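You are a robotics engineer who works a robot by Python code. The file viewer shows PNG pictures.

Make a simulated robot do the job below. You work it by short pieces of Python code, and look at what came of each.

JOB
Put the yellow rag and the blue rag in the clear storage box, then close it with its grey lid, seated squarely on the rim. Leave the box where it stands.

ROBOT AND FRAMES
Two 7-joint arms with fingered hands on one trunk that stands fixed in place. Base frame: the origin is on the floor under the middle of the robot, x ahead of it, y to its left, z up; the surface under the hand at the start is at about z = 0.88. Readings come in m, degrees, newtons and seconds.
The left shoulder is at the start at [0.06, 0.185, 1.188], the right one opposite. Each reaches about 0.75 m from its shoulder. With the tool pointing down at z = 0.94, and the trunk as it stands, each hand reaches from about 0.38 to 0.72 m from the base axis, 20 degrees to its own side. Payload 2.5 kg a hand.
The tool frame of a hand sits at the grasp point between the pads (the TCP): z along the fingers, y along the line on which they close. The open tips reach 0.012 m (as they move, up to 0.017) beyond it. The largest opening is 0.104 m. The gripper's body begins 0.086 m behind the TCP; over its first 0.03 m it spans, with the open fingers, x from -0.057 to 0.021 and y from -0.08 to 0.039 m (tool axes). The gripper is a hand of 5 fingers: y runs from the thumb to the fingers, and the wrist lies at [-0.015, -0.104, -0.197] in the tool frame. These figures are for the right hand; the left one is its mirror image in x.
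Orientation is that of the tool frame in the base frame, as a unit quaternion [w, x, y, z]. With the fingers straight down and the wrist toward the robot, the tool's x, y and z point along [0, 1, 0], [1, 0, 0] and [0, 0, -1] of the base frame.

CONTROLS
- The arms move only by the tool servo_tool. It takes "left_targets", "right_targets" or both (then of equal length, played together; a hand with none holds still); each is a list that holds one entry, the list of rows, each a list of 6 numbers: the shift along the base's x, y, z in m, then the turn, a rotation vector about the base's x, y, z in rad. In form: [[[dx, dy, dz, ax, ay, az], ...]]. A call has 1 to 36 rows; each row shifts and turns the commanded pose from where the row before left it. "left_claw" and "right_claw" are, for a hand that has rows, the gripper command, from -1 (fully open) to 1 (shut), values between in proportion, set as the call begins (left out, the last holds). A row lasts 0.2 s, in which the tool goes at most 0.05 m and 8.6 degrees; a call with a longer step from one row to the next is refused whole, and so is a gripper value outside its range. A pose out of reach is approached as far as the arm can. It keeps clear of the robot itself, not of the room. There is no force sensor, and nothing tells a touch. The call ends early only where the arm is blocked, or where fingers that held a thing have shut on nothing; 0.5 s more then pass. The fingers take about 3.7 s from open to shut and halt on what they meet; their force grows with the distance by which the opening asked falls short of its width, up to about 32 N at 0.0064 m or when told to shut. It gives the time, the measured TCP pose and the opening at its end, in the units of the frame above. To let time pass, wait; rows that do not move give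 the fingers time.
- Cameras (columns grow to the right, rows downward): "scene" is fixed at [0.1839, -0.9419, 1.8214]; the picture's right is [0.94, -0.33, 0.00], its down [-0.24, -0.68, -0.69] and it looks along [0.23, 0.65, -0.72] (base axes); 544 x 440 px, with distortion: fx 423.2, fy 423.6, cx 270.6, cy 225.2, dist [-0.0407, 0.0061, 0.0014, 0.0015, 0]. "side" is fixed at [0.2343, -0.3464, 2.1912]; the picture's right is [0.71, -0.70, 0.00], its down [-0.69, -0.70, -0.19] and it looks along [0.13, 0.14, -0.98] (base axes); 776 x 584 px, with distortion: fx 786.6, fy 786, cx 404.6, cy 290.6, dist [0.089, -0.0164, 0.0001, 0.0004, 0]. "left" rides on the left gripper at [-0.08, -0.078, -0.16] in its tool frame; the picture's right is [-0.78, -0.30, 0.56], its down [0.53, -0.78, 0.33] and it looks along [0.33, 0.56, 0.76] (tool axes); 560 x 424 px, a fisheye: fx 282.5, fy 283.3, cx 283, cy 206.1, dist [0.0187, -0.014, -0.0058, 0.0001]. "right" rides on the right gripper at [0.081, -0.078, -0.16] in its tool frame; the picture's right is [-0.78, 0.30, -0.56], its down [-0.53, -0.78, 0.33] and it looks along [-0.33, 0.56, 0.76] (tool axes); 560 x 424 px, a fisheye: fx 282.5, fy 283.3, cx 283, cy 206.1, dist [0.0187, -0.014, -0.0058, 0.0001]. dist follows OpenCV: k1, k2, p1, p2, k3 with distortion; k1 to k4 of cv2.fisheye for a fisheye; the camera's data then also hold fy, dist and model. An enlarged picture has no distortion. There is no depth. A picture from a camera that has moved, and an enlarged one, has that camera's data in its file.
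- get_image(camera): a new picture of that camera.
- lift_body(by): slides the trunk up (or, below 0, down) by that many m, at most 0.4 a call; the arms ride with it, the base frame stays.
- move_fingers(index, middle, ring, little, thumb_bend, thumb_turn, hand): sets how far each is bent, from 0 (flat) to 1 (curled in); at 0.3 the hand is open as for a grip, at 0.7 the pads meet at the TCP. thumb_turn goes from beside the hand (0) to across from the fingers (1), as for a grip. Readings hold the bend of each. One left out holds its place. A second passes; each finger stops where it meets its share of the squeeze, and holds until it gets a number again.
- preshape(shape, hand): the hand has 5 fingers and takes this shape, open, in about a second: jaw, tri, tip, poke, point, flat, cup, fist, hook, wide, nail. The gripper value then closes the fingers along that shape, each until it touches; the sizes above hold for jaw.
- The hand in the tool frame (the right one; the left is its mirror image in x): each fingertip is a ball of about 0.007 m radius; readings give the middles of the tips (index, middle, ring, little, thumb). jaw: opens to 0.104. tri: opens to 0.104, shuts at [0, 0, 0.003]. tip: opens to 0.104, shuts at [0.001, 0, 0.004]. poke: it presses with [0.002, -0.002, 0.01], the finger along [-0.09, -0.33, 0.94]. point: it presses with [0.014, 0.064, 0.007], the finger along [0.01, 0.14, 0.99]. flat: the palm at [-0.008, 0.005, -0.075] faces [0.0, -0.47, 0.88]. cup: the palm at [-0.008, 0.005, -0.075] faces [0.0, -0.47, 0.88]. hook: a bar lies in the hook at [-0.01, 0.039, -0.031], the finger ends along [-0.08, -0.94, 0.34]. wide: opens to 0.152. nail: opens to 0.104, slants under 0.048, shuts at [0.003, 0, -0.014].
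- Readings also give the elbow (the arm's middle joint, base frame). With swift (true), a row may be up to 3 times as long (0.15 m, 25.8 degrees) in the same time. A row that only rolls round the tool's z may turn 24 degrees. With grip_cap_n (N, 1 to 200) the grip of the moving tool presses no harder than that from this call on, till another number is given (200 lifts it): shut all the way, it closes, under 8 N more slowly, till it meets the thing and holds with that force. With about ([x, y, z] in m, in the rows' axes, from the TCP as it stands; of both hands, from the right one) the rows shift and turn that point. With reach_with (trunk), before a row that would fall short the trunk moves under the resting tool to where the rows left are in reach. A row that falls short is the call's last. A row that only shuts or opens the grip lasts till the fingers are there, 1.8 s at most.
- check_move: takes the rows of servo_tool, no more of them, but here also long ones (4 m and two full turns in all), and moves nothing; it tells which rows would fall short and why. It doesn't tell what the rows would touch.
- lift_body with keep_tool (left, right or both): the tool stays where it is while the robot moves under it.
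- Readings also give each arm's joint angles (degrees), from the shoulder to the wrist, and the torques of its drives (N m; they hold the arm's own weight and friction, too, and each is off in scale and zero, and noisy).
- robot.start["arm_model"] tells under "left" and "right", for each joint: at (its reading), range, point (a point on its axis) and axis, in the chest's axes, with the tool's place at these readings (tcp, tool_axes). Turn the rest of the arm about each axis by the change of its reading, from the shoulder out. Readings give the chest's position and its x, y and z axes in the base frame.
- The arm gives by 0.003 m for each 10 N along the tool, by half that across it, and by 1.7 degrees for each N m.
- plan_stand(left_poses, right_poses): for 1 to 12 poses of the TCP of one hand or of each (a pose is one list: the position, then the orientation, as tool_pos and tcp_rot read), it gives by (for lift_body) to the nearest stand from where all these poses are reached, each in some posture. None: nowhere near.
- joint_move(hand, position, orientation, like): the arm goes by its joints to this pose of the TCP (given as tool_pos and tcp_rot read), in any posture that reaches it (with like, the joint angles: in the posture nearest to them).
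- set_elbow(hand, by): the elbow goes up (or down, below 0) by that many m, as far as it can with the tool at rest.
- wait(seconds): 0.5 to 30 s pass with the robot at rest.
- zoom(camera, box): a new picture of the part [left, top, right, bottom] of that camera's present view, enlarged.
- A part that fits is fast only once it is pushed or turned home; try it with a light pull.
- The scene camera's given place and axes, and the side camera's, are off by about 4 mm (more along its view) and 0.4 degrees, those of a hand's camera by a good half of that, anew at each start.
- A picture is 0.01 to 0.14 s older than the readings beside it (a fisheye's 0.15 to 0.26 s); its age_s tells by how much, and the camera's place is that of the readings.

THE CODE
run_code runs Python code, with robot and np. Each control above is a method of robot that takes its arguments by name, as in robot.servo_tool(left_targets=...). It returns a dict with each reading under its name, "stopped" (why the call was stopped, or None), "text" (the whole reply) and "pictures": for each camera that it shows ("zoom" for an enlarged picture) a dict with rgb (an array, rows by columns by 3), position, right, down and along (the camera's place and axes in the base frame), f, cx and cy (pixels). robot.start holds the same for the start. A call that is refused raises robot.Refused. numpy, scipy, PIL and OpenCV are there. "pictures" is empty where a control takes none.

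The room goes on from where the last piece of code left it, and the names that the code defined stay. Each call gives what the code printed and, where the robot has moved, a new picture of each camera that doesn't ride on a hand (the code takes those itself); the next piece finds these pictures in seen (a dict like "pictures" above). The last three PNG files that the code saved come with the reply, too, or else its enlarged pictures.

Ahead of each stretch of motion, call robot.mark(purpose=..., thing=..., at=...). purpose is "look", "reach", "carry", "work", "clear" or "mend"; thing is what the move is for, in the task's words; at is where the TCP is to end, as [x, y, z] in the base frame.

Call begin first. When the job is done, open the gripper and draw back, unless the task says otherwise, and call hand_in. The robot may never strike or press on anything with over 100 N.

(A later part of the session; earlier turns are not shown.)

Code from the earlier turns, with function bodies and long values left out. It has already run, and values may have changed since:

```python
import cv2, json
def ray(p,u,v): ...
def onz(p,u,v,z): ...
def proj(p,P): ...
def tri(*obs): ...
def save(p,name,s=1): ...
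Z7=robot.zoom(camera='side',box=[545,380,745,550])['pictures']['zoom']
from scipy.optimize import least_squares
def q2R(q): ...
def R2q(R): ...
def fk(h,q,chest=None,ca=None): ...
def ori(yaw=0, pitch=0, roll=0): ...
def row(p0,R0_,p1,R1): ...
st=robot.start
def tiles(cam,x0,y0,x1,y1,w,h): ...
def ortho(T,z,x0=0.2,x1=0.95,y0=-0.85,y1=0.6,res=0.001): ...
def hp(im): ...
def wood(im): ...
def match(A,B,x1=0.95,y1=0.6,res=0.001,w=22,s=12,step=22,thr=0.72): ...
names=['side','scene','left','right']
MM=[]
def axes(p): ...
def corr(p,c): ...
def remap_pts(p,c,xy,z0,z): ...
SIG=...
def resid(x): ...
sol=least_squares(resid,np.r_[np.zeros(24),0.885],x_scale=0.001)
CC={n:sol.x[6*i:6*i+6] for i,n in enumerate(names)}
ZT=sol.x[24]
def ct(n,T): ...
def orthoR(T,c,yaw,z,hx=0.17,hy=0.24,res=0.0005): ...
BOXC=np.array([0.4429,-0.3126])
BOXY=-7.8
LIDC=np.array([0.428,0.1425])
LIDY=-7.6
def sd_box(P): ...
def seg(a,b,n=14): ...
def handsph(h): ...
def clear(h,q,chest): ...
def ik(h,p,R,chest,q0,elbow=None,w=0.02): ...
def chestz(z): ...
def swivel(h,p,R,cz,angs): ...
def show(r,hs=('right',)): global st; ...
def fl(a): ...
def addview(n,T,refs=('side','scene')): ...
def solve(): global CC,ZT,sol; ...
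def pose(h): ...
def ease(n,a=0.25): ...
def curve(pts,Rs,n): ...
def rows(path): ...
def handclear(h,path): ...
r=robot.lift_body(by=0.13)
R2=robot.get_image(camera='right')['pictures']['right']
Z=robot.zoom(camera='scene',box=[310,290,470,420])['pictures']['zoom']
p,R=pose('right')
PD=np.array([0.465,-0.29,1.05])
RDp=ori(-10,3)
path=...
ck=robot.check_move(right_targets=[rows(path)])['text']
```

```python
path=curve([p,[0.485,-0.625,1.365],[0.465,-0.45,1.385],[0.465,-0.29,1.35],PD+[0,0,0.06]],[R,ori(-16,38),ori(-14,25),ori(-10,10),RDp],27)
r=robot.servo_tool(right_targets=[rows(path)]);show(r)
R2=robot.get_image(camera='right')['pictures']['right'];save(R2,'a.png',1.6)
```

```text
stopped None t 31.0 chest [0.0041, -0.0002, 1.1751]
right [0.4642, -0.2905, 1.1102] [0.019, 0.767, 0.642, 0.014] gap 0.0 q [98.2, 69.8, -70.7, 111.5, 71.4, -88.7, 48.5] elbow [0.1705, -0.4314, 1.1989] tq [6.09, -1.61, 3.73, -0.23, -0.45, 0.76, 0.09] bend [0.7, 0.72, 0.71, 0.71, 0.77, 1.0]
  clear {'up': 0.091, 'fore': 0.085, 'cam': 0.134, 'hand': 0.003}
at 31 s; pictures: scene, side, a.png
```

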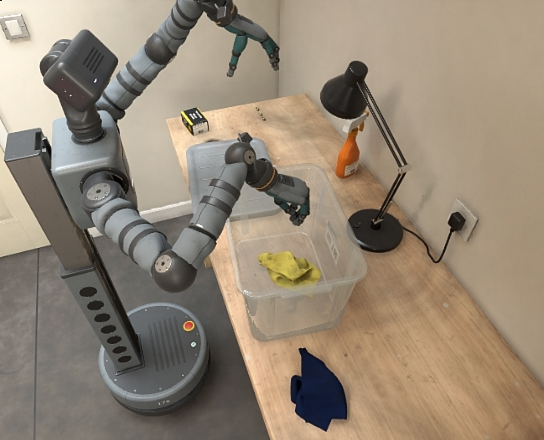

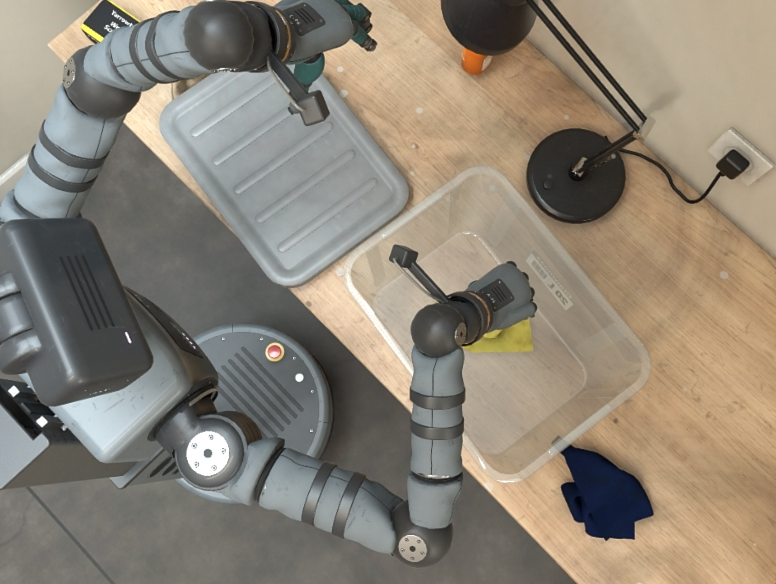

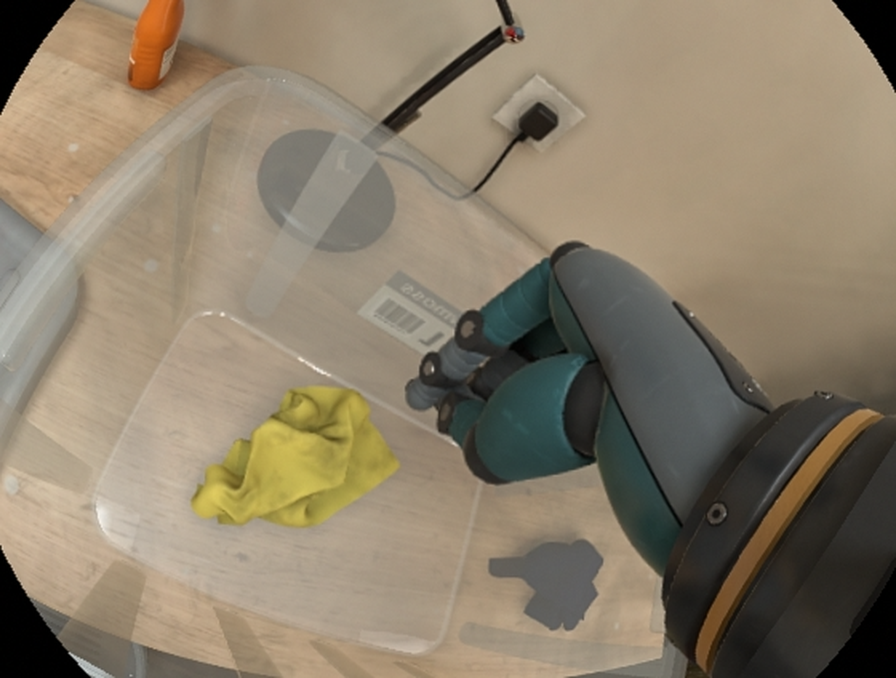

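```python
print(st['right_fingertips'])
TR2=tiles('right',0,20,340,424,170,140)
for p in ([0.41,-0.625,0.9],[0.41,-0.635,0.9]):
  for pitch in (0,5,10):
    for yaw in (0,-7,-14):
        R=ori(yaw,pitch);d,res=swivel('right',p,R,1.176,[-60,-30,0,30,60,90])
        S=handsph('right');dd=sd_box(R.apply(S[:,:3])+p)-S[:,3]
        print(p,pitch,yaw,round(d,3),None if res is None else np.round([c for e,c in res],3),'cam',dd[:2].min().round(3),'hand',dd[2:].min().round(3))
im=orthoR([corr(Z7,CC['side'])],(0.41,-0.63),0,0.905,0.1,0.13,0.0003)
im=(255*(im/255.)**0.45).astype(np.uint8);cv2.drawMarker(im,(im.shape[1]//2,im.shape[0]//2),(255,0,0));save(im,'a.png')
```

```text
[[0.0114, 0.0016, 0.0043], [-0.0123, -0.0001, 0.0028], [-0.0263, 0.0039, 0.0005], [-0.043, 0.0054, -0.0117], [-0.0009, 0.0043, -0.0043]]
[0.41, -0.625, 0.9] 0 0 0.523 [0.034 0.041 0.043 0.041 0.035 0.027] cam 0.024 hand 0.107
[0.41, -0.625, 0.9] 0 -7 0.512 [0.04  0.051 0.055 0.052 0.043 0.029] cam 0.014 hand 0.1
[0.41, -0.625, 0.9] 0 -14 0.501 [0.039 0.051 0.056 0.053 0.043 0.028] cam 0.006 hand 0.087
[0.41, -0.625, 0.9] 5 0 0.517 [0.051 0.06  0.064 0.061 0.052 0.038] cam 0.03 hand 0.107
[0.41, -0.625, 0.9] 5 -7 0.504 [0.055 0.066 0.07  0.066 0.055 0.038] cam 0.019 hand 0.101
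[0.41, -0.625, 0.9] 5 -14 0.491 [0.053 0.063 0.067 0.064 0.053 0.035] cam 0.007 hand 0.086
[0.41, -0.625, 0.9] 10 0 0.513 [0.066 0.076 0.079 0.076 0.065 0.048] cam 0.038 hand 0.107
[0.41, -0.625, 0.9] 10 -7 0.497 [0.069 0.078 0.082 0.078 0.066 0.046] cam 0.021 hand 0.105
[0.41, -0.625, 0.9] 10 -14 0.483 [0.065 0.074 0.076 0.073 0.061 0.041] cam 0.006 hand 0.088
[0.41, -0.635, 0.9] 0 0 0.532 None cam 0.033 hand 0.117
[0.41, -0.635, 0.9] 0 -7 0.52 [0.037 0.046 0.049 0.046 0.039 0.028] cam 0.022 hand 0.11
[0.41, -0.635, 0.9] 0 -14 0.509 [0.04  0.051 0.055 0.052 0.043 0.029] cam 0.014 hand 0.097
[0.41, -0.635, 0.9] 5 0 0.526 None cam 0.039 hand 0.117
[0.41, -0.635, 0.9] 5 -7 0.512 [0.053 0.064 0.068 0.065 0.054 0.039] cam 0.027 hand 0.111
[0.41, -0.635, 0.9] 5 -14 0.5 [0.054 0.065 0.069 0.066 0.054 0.037] cam 0.017 hand 0.096
[0.41, -0.635, 0.9] 10 0 0.521 [0.06  0.068 0.071 0.068 0.06  0.049] cam 0.047 hand 0.117
[0.41, -0.635, 0.9] 10 -7 0.506 [0.068 0.078 0.082 0.078 0.066 0.048] cam 0.03 hand 0.114
[0.41, -0.635, 0.9] 10 -14 0.492 [0.067 0.076 0.079 0.076 0.064 0.044] cam 0.016 hand 0.098
at 31 s; pictures: a.png
```

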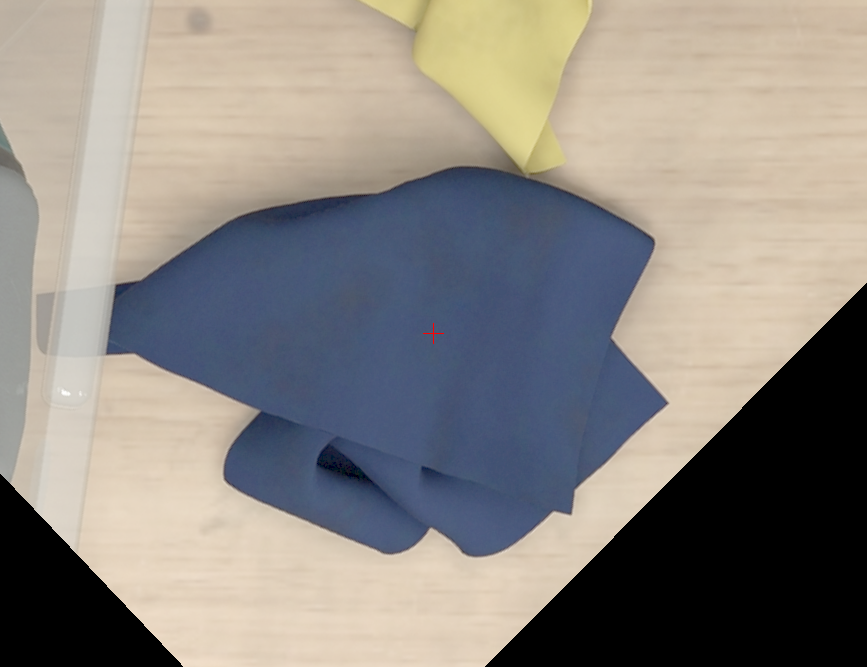

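```python
p,R=pose('right');PB=np.array([0.405,-0.622,0.901]);RB=ori(-7,6)
path=curve([p,[0.455,-0.33,1.19],[0.42,-0.55,1.21],[0.40,-0.642,1.13],[0.402,-0.636,0.99],[0.405,-0.622,0.935],PB],[R,ori(-10,6),ori(-9,14),ori(-8,14),ori(-7,8),RB,RB],27)
print(handclear('right',path))
ck=robot.check_move(right_targets=[rows(path)])['text'];print(ck)
if 'every row' in ck and handclear('right',path)[7:].min()>0.01:
    robot.mark(purpose='reach',thing='blue rag',at=fl(PB))
    r=robot.servo_tool(right_targets=[rows(path)],right_claw=-1);show(r)
    p,R=pose('right');print(R.apply(r['right_fingertips'])+p)
    R2=robot.get_image(camera='right')['pictures']['right'];save(R2,'a.png',1.6)
```

```text
[0.0001 0.0022 0.0086 0.0188 0.0323 0.048  0.0641 0.0788 0.0894 0.0961
 0.0997 0.1011 0.0997 0.1002 0.103  0.1056 0.1081 0.1108 0.0908 0.0655
 0.0416 0.0221 0.0115 0.0075 0.0077 0.0127 0.0169 0.017 ]
every row is in reach
right fingertips at the last pose, as now bent (base frame): [[0.409, -0.611, 0.898], [0.404, -0.634, 0.898], [0.406, -0.649, 0.901], [0.405, -0.665, 0.914], [0.409, -0.623, 0.906]]
at 31 s; pictures: scene, side
```

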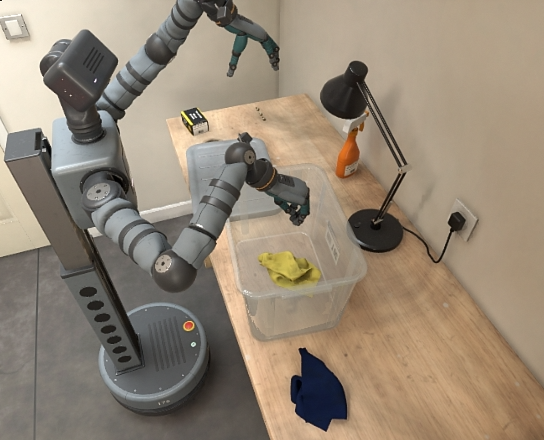

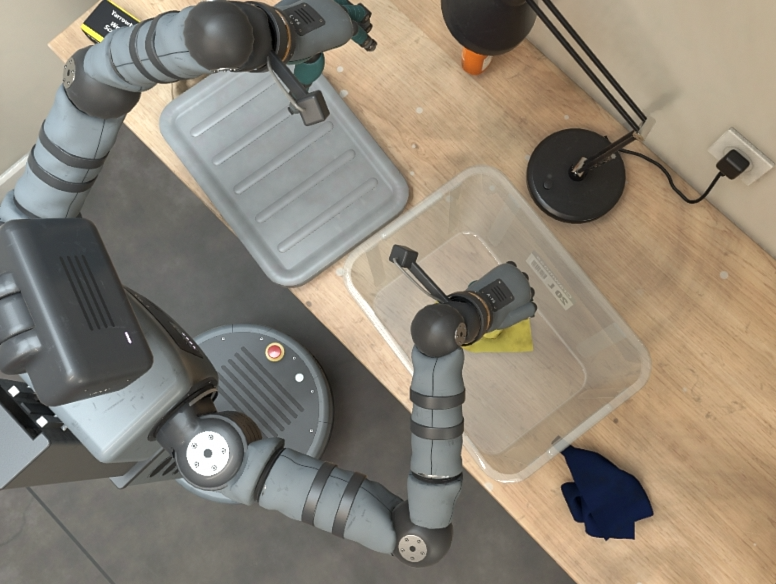

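```python
p,R=pose('right');PB=np.array([0.404,-0.626,0.901]);RB=ori(-5,6)
path=curve([p,[0.455,-0.33,1.19],[0.42,-0.55,1.21],[0.40,-0.642,1.13],[0.40,-0.636,0.99],[0.403,-0.628,0.935],PB],[R,ori(-10,6),ori(-9,14),ori(-8,14),ori(-6,8),RB,RB],27)
print(handclear('right',path))
ck=robot.check_move(right_targets=[rows(path)])['text'];print(ck)
if 'every row' in ck and handclear('right',path)[7:].min()>0.01:
    robot.mark(purpose='reach',thing='blue rag',at=fl(PB))
    r=robot.servo_tool(right_targets=[rows(path)],right_claw=-1);show(r)
    p,R=pose('right');print(R.apply(r['right_fingertips'])+p)
    R2=robot.get_image(camera='right')['pictures']['right'];save(R2,'a.png',1.6)
```

```text
[0.0001 0.0022 0.0086 0.0188 0.0323 0.048  0.0641 0.0788 0.0894 0.0961
 0.0997 0.1011 0.0997 0.1002 0.103  0.1056 0.1081 0.1106 0.0915 0.0667
 0.0438 0.0263 0.0187 0.0163 0.0163 0.02   0.0235 0.0248]
every row is in reach
right fingertips at the last pose, as now bent (base frame): [[0.408, -0.615, 0.897], [0.404, -0.638, 0.898], [0.406, -0.653, 0.9], [0.405, -0.669, 0.914], [0.408, -0.627, 0.905]]
stopped None t 36.8 chest [0.0035, -0.003, 1.1759]
right [0.4044, -0.627, 0.9006] [0.039, 0.736, 0.675, 0.038] gap 0.0967 q [67.3, 84.2, -89.7, 45.0, 142.4, -42.1, -58.2] elbow [0.103, -0.4517, 1.1578] tq [4.02, 3.69, 3.04, -0.57, 0.3, 0.75, 0.07] bend [0.3, 0.3, 0.3, 0.31, 0.35, 0.97]
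  clear {'up': 0.137, 'fore': 0.081, 'cam': 0.024, 'hand': 0.108}
[[ 0.4636 -0.6265  0.9039]
 [ 0.4618 -0.6432  0.9028]
 [ 0.4617 -0.6601  0.9072]
 [ 0.4545 -0.6746  0.9241]
 [ 0.3464 -0.6228  0.8934]]
at 37 s; pictures: scene, side, a.png
```

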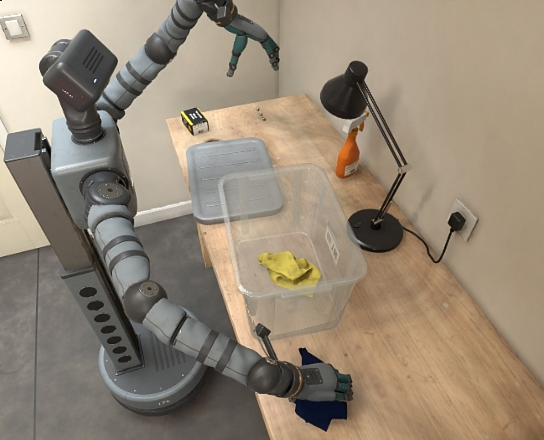

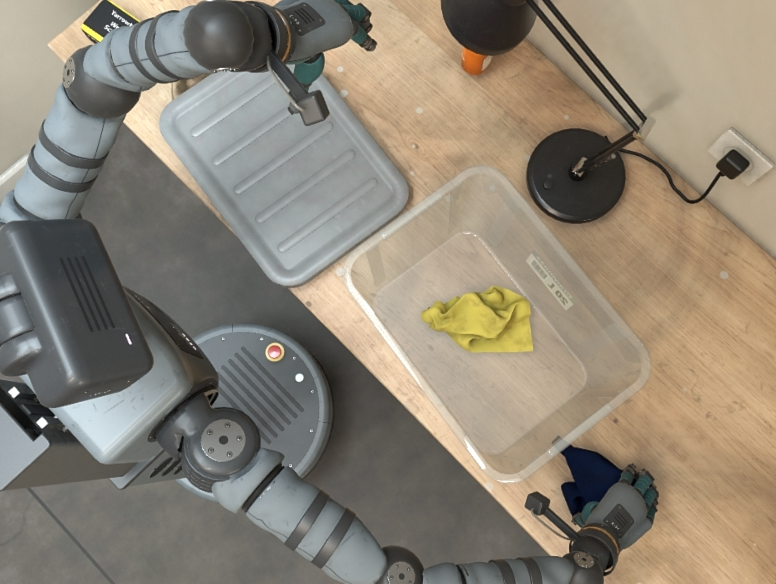

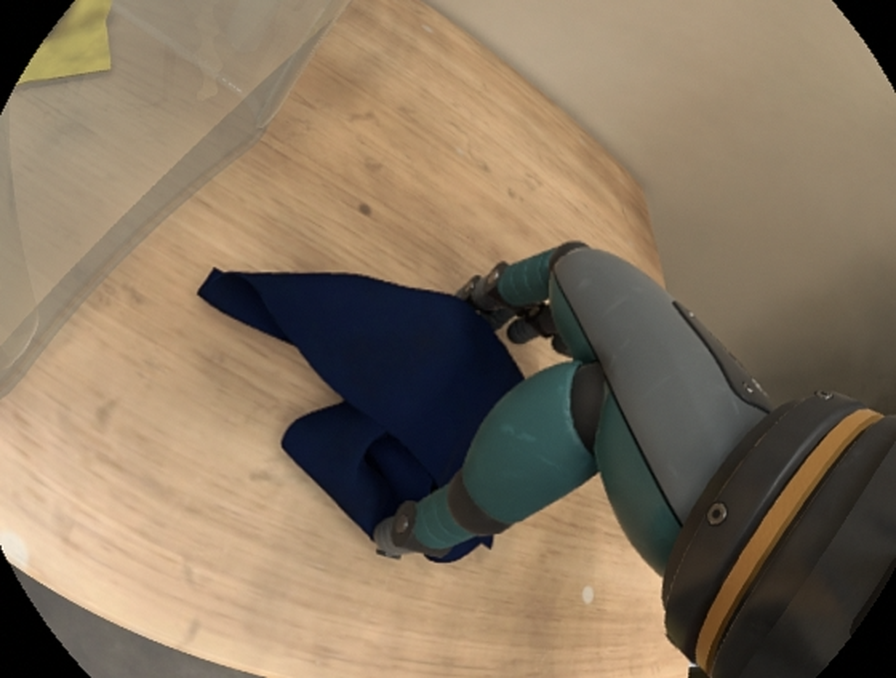

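```python
TR3=tiles('right',0,20,300,400,170,140)
rw=[[0,0,-0.0035/16,0,0,0]]*16+[[0]*6]*3
r=robot.servo_tool(right_targets=[rw],right_claw=1,grip_cap_n=14);show(r);print(r['right_fingertips'])
R2=robot.zoom(camera='right',box=[130,140,390,360])['pictures']['zoom'];save((255*(R2['rgb']/255.)**.6),'a.png',1.6)
```

```text
stopped None t 47.5 chest [0.0025, -0.0023, 1.1778]
right [0.4053, -0.6263, 0.9008] [0.04, 0.735, 0.675, 0.041] gap 0.0 q [66.8, 83.9, -89.5, 44.5, 143.1, -42.0, -58.6] elbow [0.1042, -0.45, 1.1581] tq [2.5, 2.57, 1.46, -0.48, 0.03, -0.01, 0.06] bend [0.66, 0.69, 0.72, 0.72, 0.7, 1.0]
  clear {'up': 0.137, 'fore': 0.081, 'cam': 0.024, 'hand': 0.108}
[[0.0069, 0.0075, 0.0051], [-0.0108, 0.0061, 0.0041], [-0.0274, 0.0002, 0.0011], [-0.043, 0.0004, -0.0118], [0.0006, -0.0122, 0.0047]]
at 48 s; pictures: scene, side, a.png
```

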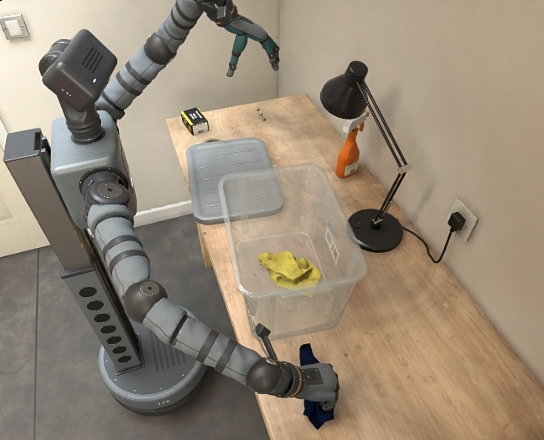

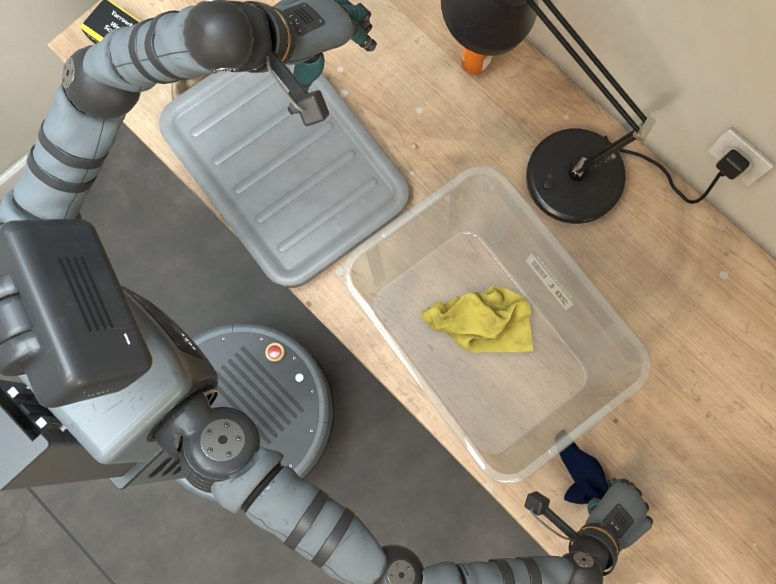

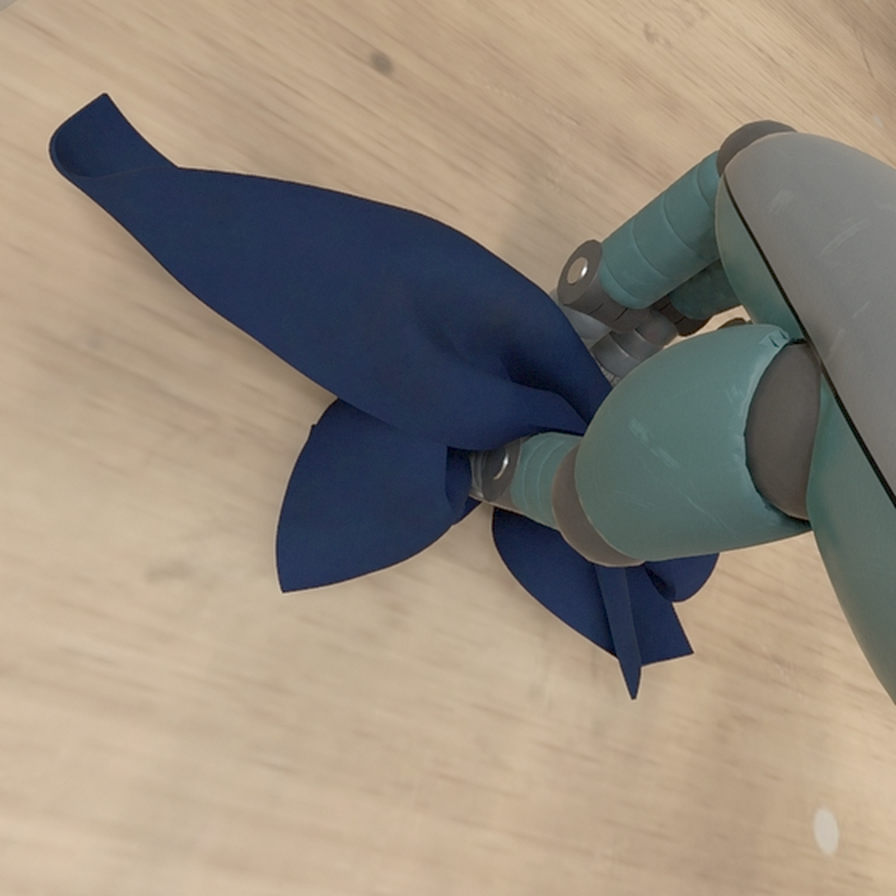

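```python
p,R=pose('right');PD=np.array([0.46,-0.385,1.02]);RDp=ori(-10,-3)
print(swivel('right',PD,RDp,1.176,[-60,-30,0,30]))
path=curve([p,[0.403,-0.63,0.94],[0.40,-0.64,1.0],[0.405,-0.635,1.15],[0.42,-0.60,1.31],[0.455,-0.39,1.32],[0.46,-0.385,1.18],PD],[R,RB,ori(-6,9),ori(-9,17),ori(-12,22),ori(-10,8),ori(-10,0),RDp],34)
print(handclear('right',path)[:14]);print(np.array([a for a,b in path])[12:26])
ck=robot.check_move(right_targets=[rows(path)])['text'];print(ck)
if 'every row' in ck and handclear('right',path)[:20].min()>0.012:
    robot.mark(purpose='carry',thing='blue rag',at=fl(PD))
    r=robot.servo_tool(right_targets=[rows(path)]);show(r)
    R2=robot.get_image(camera='right')['pictures']['right'];save(R2,'a.png',1.6)
```

```text
(np.float64(0.3663707900379182), [(array([ 0.1867, -0.38  ,  1.0382]), np.float64(-0.0217630485168075)), (array([ 0.1415, -0.433 ,  1.1068]), np.float64(0.014205335423554878)), (array([ 0.1177, -0.4477,  1.2005]), np.float64(0.054163281114344666)), (array([ 0.1216, -0.42  ,  1.2942]), np.float64(0.06422529375216027))])
[0.0264 0.0252 0.0221 0.0185 0.0175 0.0196 0.0245 0.0361 0.0545 0.0785
 0.1047 0.1165 0.1294 0.1449]
[[ 0.4072 -0.6294  1.1647]
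 [ 0.4097 -0.6238  1.1985]
 [ 0.4127 -0.617   1.2323]
 [ 0.4167 -0.6039  1.2643]
 [ 0.422  -0.5805  1.2896]
 [ 0.4278 -0.5504  1.3052]
 [ 0.4336 -0.518   1.3129]
 [ 0.4391 -0.4853  1.3153]
 [ 0.4446 -0.4528  1.3134]
 [ 0.45   -0.4222  1.3047]
 [ 0.4547 -0.3979  1.2848]
 [ 0.4573 -0.3877  1.2541]
 [ 0.4584 -0.3866  1.2201]
 [ 0.459  -0.386   1.1856]]
every row is in reach
right fingertips at the last pose, as now bent (base frame): [[0.467, -0.379, 1.012], [0.463, -0.396, 1.012], [0.454, -0.412, 1.016], [0.453, -0.427, 1.029], [0.447, -0.381, 1.014]]
stopped None t 54.6 chest [0.0051, -0.0027, 1.1753]
right [0.459, -0.3843, 1.0163] [-0.022, 0.765, 0.643, -0.021] gap 0.0 q [85.2, 81.5, -74.8, 102.2, 73.9, -71.4, 31.9] elbow [0.1169, -0.4516, 1.1789] tq [5.64, 0.71, 4.13, 0.41, -0.3, 0.91, 0.08] bend [0.67, 0.69, 0.72, 0.72, 0.7, 1.0]
  clear {'up': 0.125, 'fore': 0.045, 'cam': 0.049, 'hand': -0.064}
at 55 s; pictures: scene, side, a.png
```

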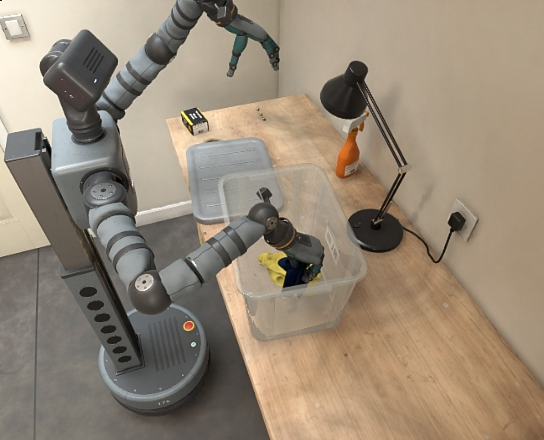

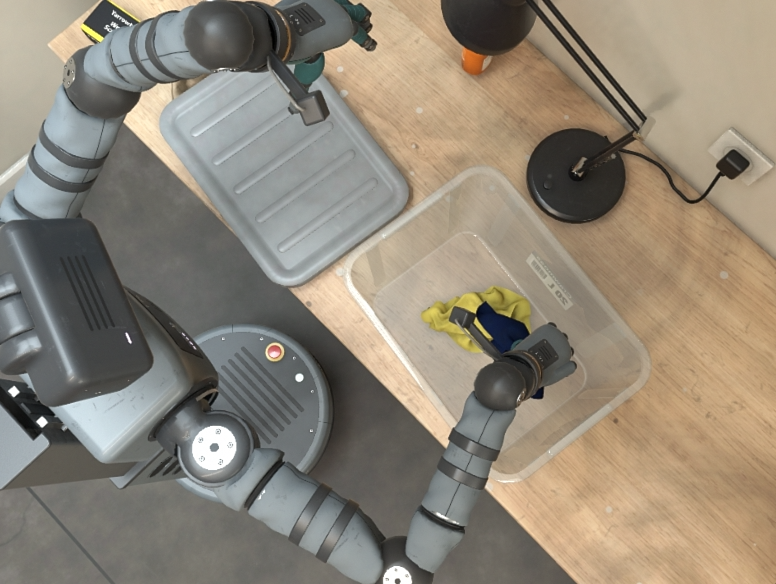

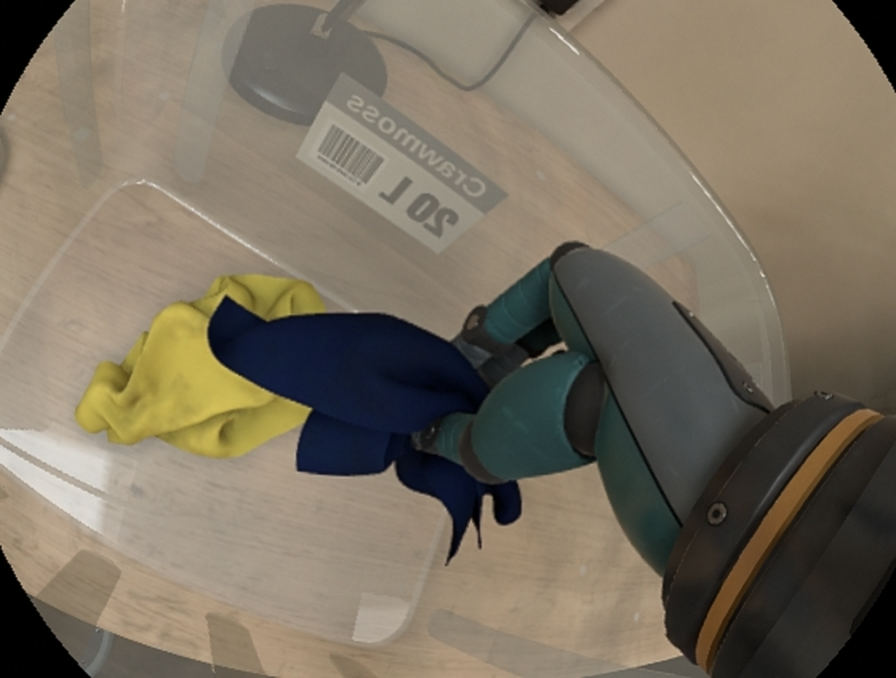

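```python
robot.mark(purpose='clear',thing='blue rag',at=[0.455,-0.384,1.115])
p,R=pose('right')
r=robot.servo_tool(right_targets=[rows(curve([p,p+[-0.004,0,-0.016]],[R,R],4))+[[0]*6]*7],right_claw=-1,grip_cap_n=200);show(r)
print(r['trunk travel left (down, up)'])
r=robot.lift_body(by=float(r['trunk travel left (down, up)'][1]-0.004));show(r,('left','right'))
R2=robot.get_image(camera='right')['pictures']['right'];save(R2,'a.png',1.6)
```

```text
stopped None t 57.0 chest [0.0049, -0.0026, 1.1753]
right [0.454, -0.384, 1.0019] [-0.022, 0.765, 0.643, -0.021] gap 0.0974 q [83.0, 82.7, -75.8, 103.5, 72.9, -68.5, 32.9] elbow [0.1138, -0.4502, 1.1741] tq [5.4, 0.85, 4.21, 0.46, -0.25, 0.89, 0.05] bend [0.31, 0.3, 0.3, 0.31, 0.34, 0.97]
  clear {'up': 0.129, 'fore': 0.035, 'cam': 0.033, 'hand': -0.08}
[-0.731, 0.119]
stopped None t 59.0 chest [0.0042, -0.0025, 1.2908]
left [0.4778, 0.019, 1.4417] [-0.002, 0.706, 0.708, 0.0] gap 0.1037 q [126.1, 4.7, -61.4, 52.7, 71.0, -111.7, 44.2] elbow [0.2742, 0.1899, 1.4568] tq [11.0, 1.14, 2.67, -1.3, -0.52, 0.4, -0.22] bend [0.3, 0.3, 0.3, 0.3, 0.3, 0.97]
  clear {'up': 0.382, 'fore': 0.41, 'cam': 0.47, 'hand': 0.357}
right [0.4558, -0.3847, 1.1165] [-0.022, 0.765, 0.643, -0.021] gap 0.0974 q [83.5, 82.6, -76.5, 103.4, 72.9, -68.4, 33.0] elbow [0.1161, -0.4503, 1.2911] tq [6.23, 0.9, 4.45, 0.52, -0.21, 0.75, 0.06] bend [0.31, 0.3, 0.3, 0.31, 0.34, 0.97]
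  clear {'up': 0.19, 'fore': 0.148, 'cam': 0.148, 'hand': 0.001}
at 59 s; pictures: scene, side, a.png
```

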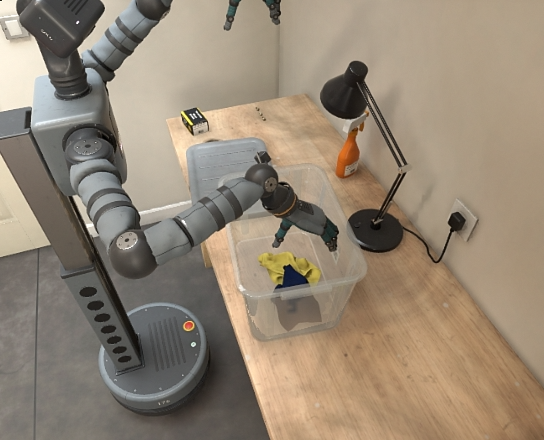

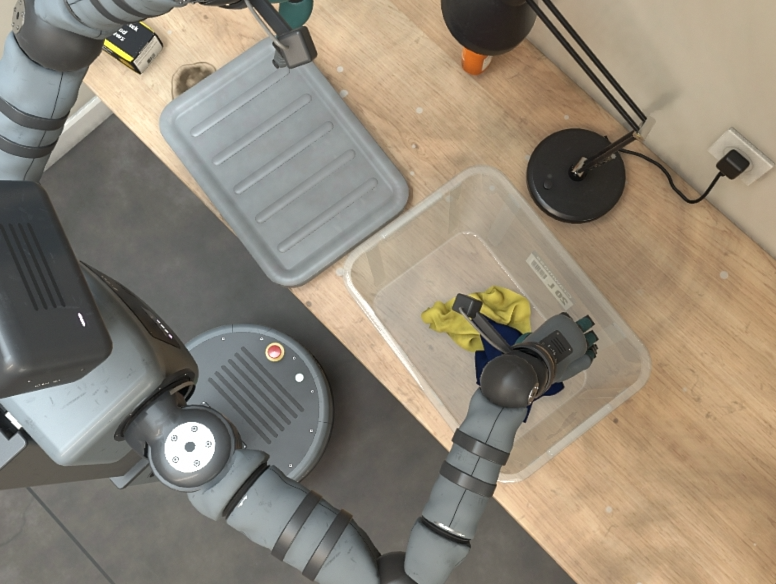

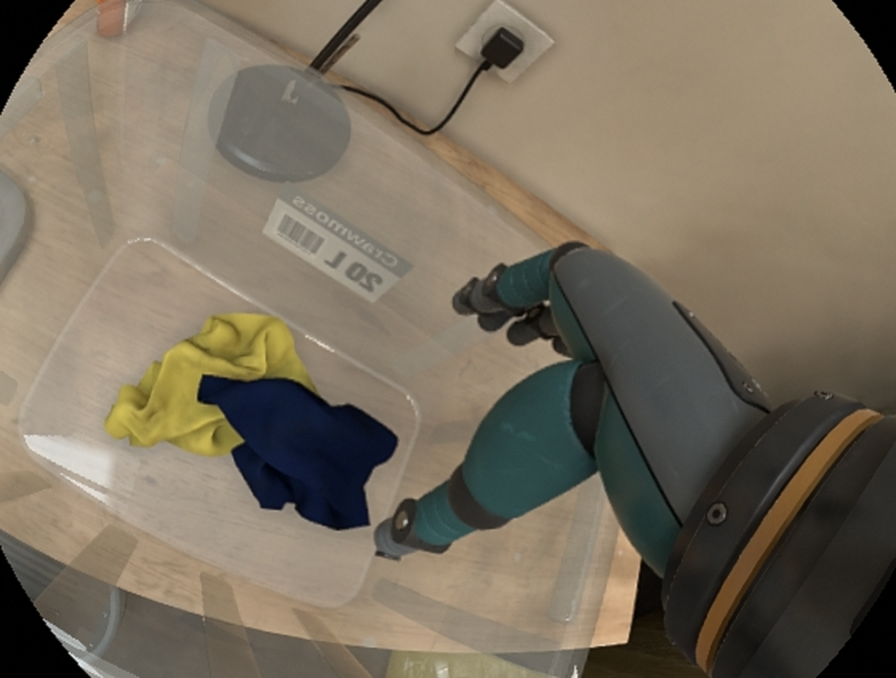

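```python
addview('right',TR3);
VIEWS=[]
def vid(p):
    for i,v in enumerate(VIEWS):
        if v is p: return i
    VIEWS.append(p);return len(VIEWS)-1
VS=np.r_[[.0005]*3,[np.radians(.1)]*3]
def resid(x):
    C={n:x[6*i:6*i+6] for i,n in enumerate(names)};r=[]
    def cc(n,p):
        if n in('left','right'): k=25+6*vid(p);return C[n]+x[k:k+6]
        return C[n]
    for a,pa,b,pb,m,z0 in MM:
        if len(m):
            e=((remap_pts(pa,cc(a,pa),m[:,:2],z0,x[24])-remap_pts(pb,cc(b,pb),m[:,2:],z0,x[24]))/0.0003).ravel()
            r.append(np.sign(e)*np.sqrt(np.log1p(e*e)))
    r+= [C[n]/SIG[n] for n in names]+[(x[25:].reshape(-1,6)/VS).ravel()]
    return np.concatenate(r)
def solve():
    global sol,CC,ZT
    for a,pa,b,pb,m,z0 in MM:
        if a in('left','right'): vid(pa)
        if b in('left','right'): vid(pb)
    x=np.zeros(25+6*len(VIEWS));x[:len(sol.x)]=sol.x
    sol=least_squares(resid,x,x_scale=0.001)
    CC={n:sol.x[6*i:6*i+6] for i,n in enumerate(names)};ZT=sol.x[24]
    print(CC,ZT,np.sqrt(np.diag(np.linalg.inv(sol.jac.T@sol.jac)))[[0,1,2,24]],np.median(abs(sol.fun))*.0003)
solve()
def zm(cam,*boxes): return [robot.zoom(camera=cam,box=list(b))['pictures']['zoom'] for b in boxes]
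TSb=zm('side',(330,150,530,320),(470,220,670,400),(330,270,530,430),(450,340,660,500))
TSl=zm('side',(150,20,370,185),(250,100,430,240),(160,140,380,300))
TCb=zm('scene',(205,150,345,260),(230,215,380,345))
TCl=zm('scene',(175,125,300,230))
save(np.vstack([orthoR(ct('side',TSb),BOXC,BOXY,1.1215),orthoR(ct('scene',TCb),BOXC,BOXY,1.1215)]),'a.png')
save(np.vstack([orthoR(ct('side',TSl),LIDC,LIDY,0.9035),orthoR(ct('scene',TCl),LIDC,LIDY,0.9035)]),'b.png')
```

```text
side right 45 [-0.0044 -0.004 ]
scene right 80 [-0.0043 -0.0047]
{'side': array([ 0.0017, -0.0008, -0.0039, -0.    , -0.0001, -0.0015]), 'scene': array([ 0.0001,  0.0001, -0.0003, -0.004 ,  0.0031,  0.0014]), 'left': array([-0.0005, -0.0012,  0.0035, -0.002 ,  0.0006,  0.0004]), 'right': array([-0.0017,  0.0011,  0.0011, -0.0002,  0.0005, -0.004 ])} 0.8778600570072259 [0.0011 0.0012 0.0013 0.0012] 6.913911318317635e-05
at 62 s; pictures: a.png, b.png
```

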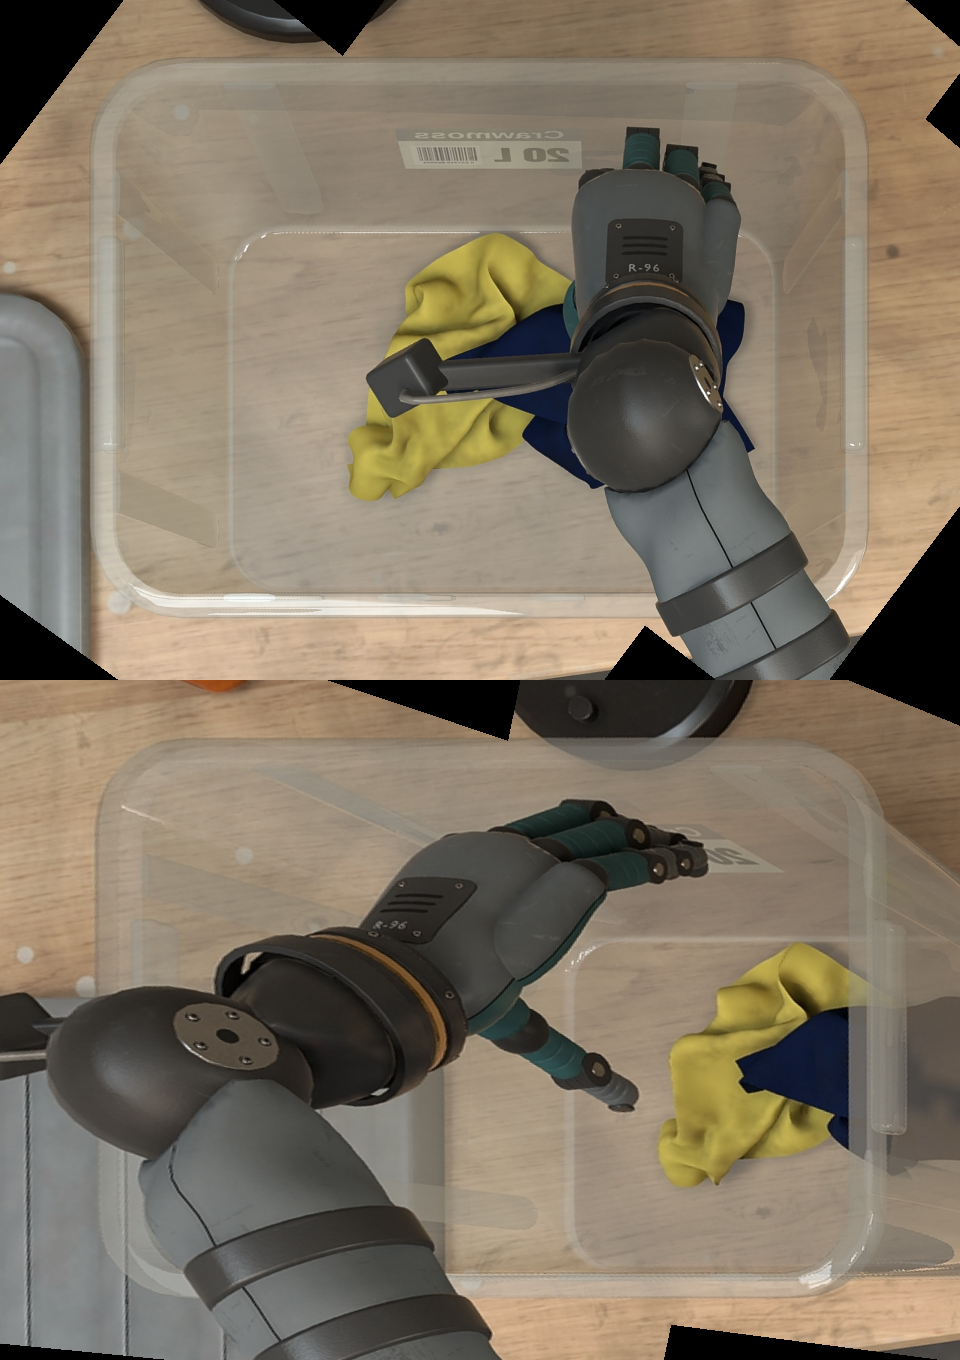

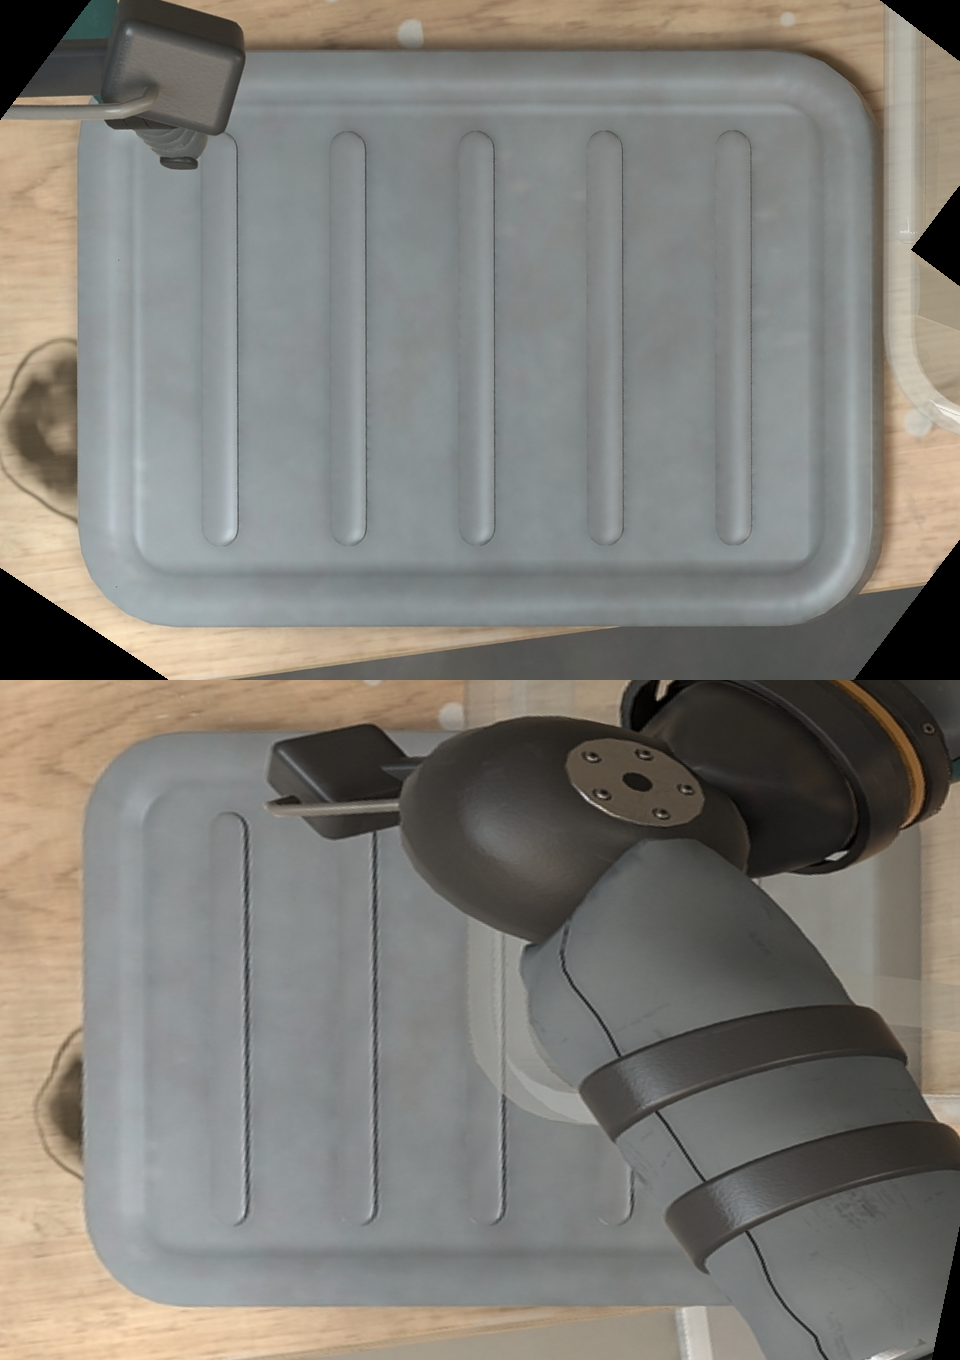

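```python
ST1=st
def tipsW(s,h): return q2R(s[h+'_tcp_rot']).apply(s[h+'_fingertips'])+s[h+'_tool_pos']
def overlay(Z,n,P,rad=0.007,s=1.6,col=(255,0,0)):
    im=cv2.resize(np.asarray(Z['rgb'],np.uint8),None,fx=s,fy=s,interpolation=cv2.INTER_CUBIC);Zc=corr(Z,CC[n])
    im=(255*(im/255.)**.75).astype(np.uint8)
    for X in P:
        u=(proj(Zc,X)[0]+.5)*s-.5;rr=rad*Z['f']/((X-Z['position'])@Z['along'])*s;print(n,u.round(1),round(rr,1))
        cv2.circle(im,(int(u[0]*8),int(u[1]*8)),int(rr*8),col,1,cv2.LINE_AA,3)
    return im
F1,=zm('right',(200,160,370,370));F2,=zm('left',(200,160,370,370));F3,=zm('scene',(262,200,350,265))
save(overlay(F1,'right',tipsW(st,'right')),'a.png');save(overlay(F2,'left',tipsW(st,'left')),'b.png');save(overlay(F3,'scene',tipsW(st,'right')),'c.png')
print(st['right_fingertips'],st['left_fingertips'])
```

```text
right [482.1 128.2] 33.3
right [539.8 163.3] 32.2
right [610.7 203.8] 31.8
right [713.6 222.5] 33.3
right [301.3 739.5] 46.8
left [404.6 120. ] 33.0
left [343.4 166.1] 32.0
left [273.2 197.2] 31.7
left [165.4 217.2] 33.1
left [589.9 732. ] 46.1
scene [632.9 415.4] 30.8
scene [660.1 470. ] 31.2
scene [681.7 520. ] 31.7
scene [700.4 516.5] 32.5
scene [129.4 474.5] 31.6
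[[0.0052, 0.0569, 0.0029], [-0.011, 0.0591, 0.0037], [-0.029, 0.0586, 0.0001], [-0.043, 0.056, -0.0175], [-0.0007, -0.0607, 0.0014]] [[-0.0062, 0.0587, 0.0028], [0.0116, 0.0591, 0.0038], [0.0282, 0.06, -0.0005], [0.043, 0.0573, -0.0187], [0.0, -0.059, 0.0018]]
at 64 s; pictures: a.png, b.png, c.png
```

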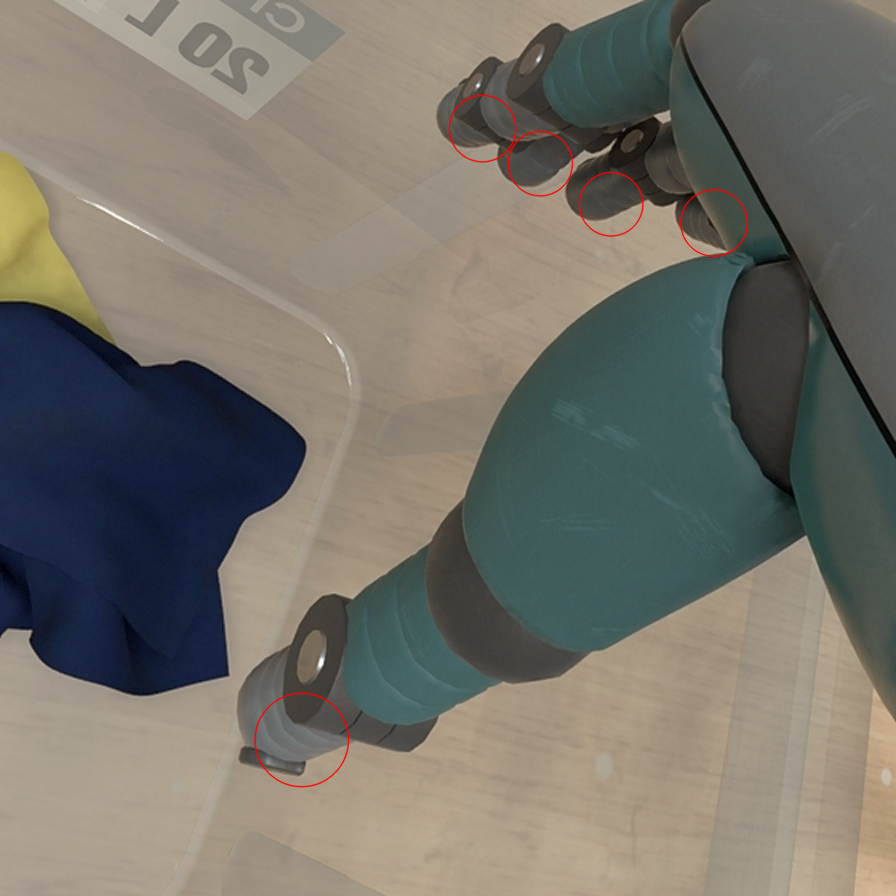

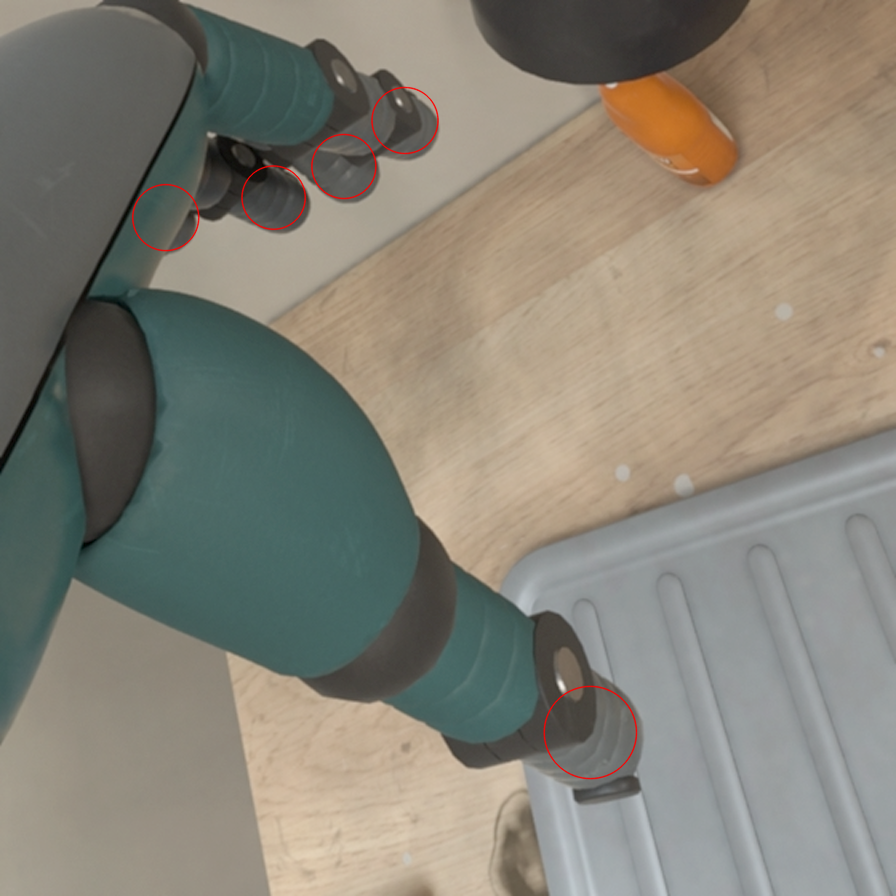

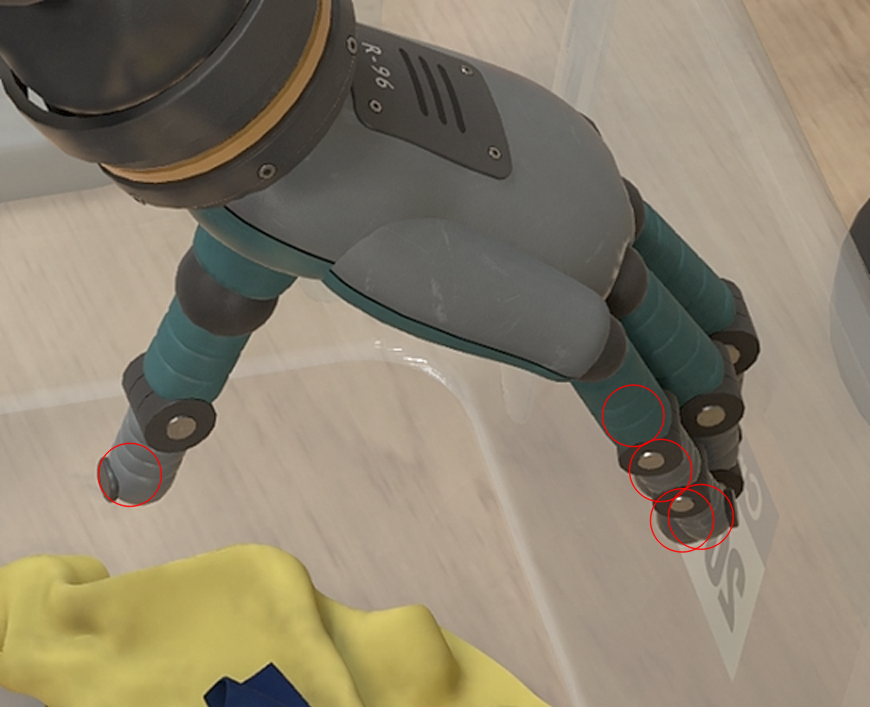

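```python
TIP={'right':np.array([[0.0058,0.0583,0.003],[-0.011,0.0592,0.0037],[-0.028,0.0594,0],[-.043,.057,-.0187],[0,-0.0596,0.0018]])}
TIP['left']=TIP['right']*[-1,1,1]
def tipsN(s,h): return q2R(s[h+'_tcp_rot']).apply(TIP[h])+s[h+'_tool_pos']
OBS=[]
def addobs(n,Z,P,uv,s=1.6,sig=0.0008): OBS.append((n,Z,np.array(P),(np.array(uv)+.5)/s-.5,sig))
for i,uv in {0:(470,116),1:(531,154),2:(597,189),4:(285,712)}.items(): addobs('right',F1,tipsN(ST1,'right')[i],uv)
for i,uv in {0:(405,124),1:(348,170),2:(279,201),4:(596,738)}.items(): addobs('left',F2,tipsN(ST1,'left')[i],uv)
for i,uv in {2:(686,513),4:(134,471)}.items(): addobs('scene',F3,tipsN(ST1,'right')[i],uv,sig=0.001)
resid0=resid
def obsres(x):
    r=[]
    for n,Z,P,uv,sig in OBS:
        q=corr(Z,x[6*names.index(n):][:6]);c=(P-q['position'])@axes(q)
        r+=[(c[0]-(uv[0]-Z['cx'])/Z['f']*c[2])/sig,(c[1]-(uv[1]-Z['cy'])/Z['f']*c[2])/sig]
    return np.array(r)
def resid(x): return np.r_[resid0(x),obsres(x)]
solve();print(obsres(sol.x).round(1));print((sol.x[25:].reshape(-1,6)/VS).round(1))
for h,Z in (('right',F1),('left',F2)):
    R=q2R(ST1[h+'_tcp_rot']);print(R.inv().apply(Z['position']-ST1[h+'_tool_pos']))
```

```text
{'side': array([ 0.0017,  0.0002, -0.0061, -0.0001,  0.0001,  0.0001]), 'scene': array([-0.0014,  0.0005, -0.0029, -0.0039,  0.0042,  0.0026]), 'left': array([-0.0007, -0.0017,  0.002 , -0.0014,  0.0003,  0.0015]), 'right': array([-0.0001,  0.0023,  0.0001, -0.0015,  0.0016, -0.0031])} 0.8786338041470764 [0.0008 0.0008 0.0009 0.0007] 6.971043176494644e-05
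[ 0.6 -0.3 -0.1  0.6  0.6  0.7  0.6  0.9  0.1  0.7 -0.3 -0.7 -0.3  0.5
 -0.7 -0.5 -0.3 -0.1  0.4 -0.1]
[[ 0.6 -0.3 -0.1 -0.2  0.6  0.1]
 [-2.1 -0.2 -0.2  1.5  0.7  0.1]
 [ 0.9 -0.5  1.4 -1.  -0.3 -0.5]
 [ 0.1 -0.  -0.9  0.2 -0.9 -0. ]]
[ 0.0805 -0.0769 -0.16  ]
[-0.08   -0.079  -0.1602]
at 64 s; pictures: none, as the robot has not moved
```

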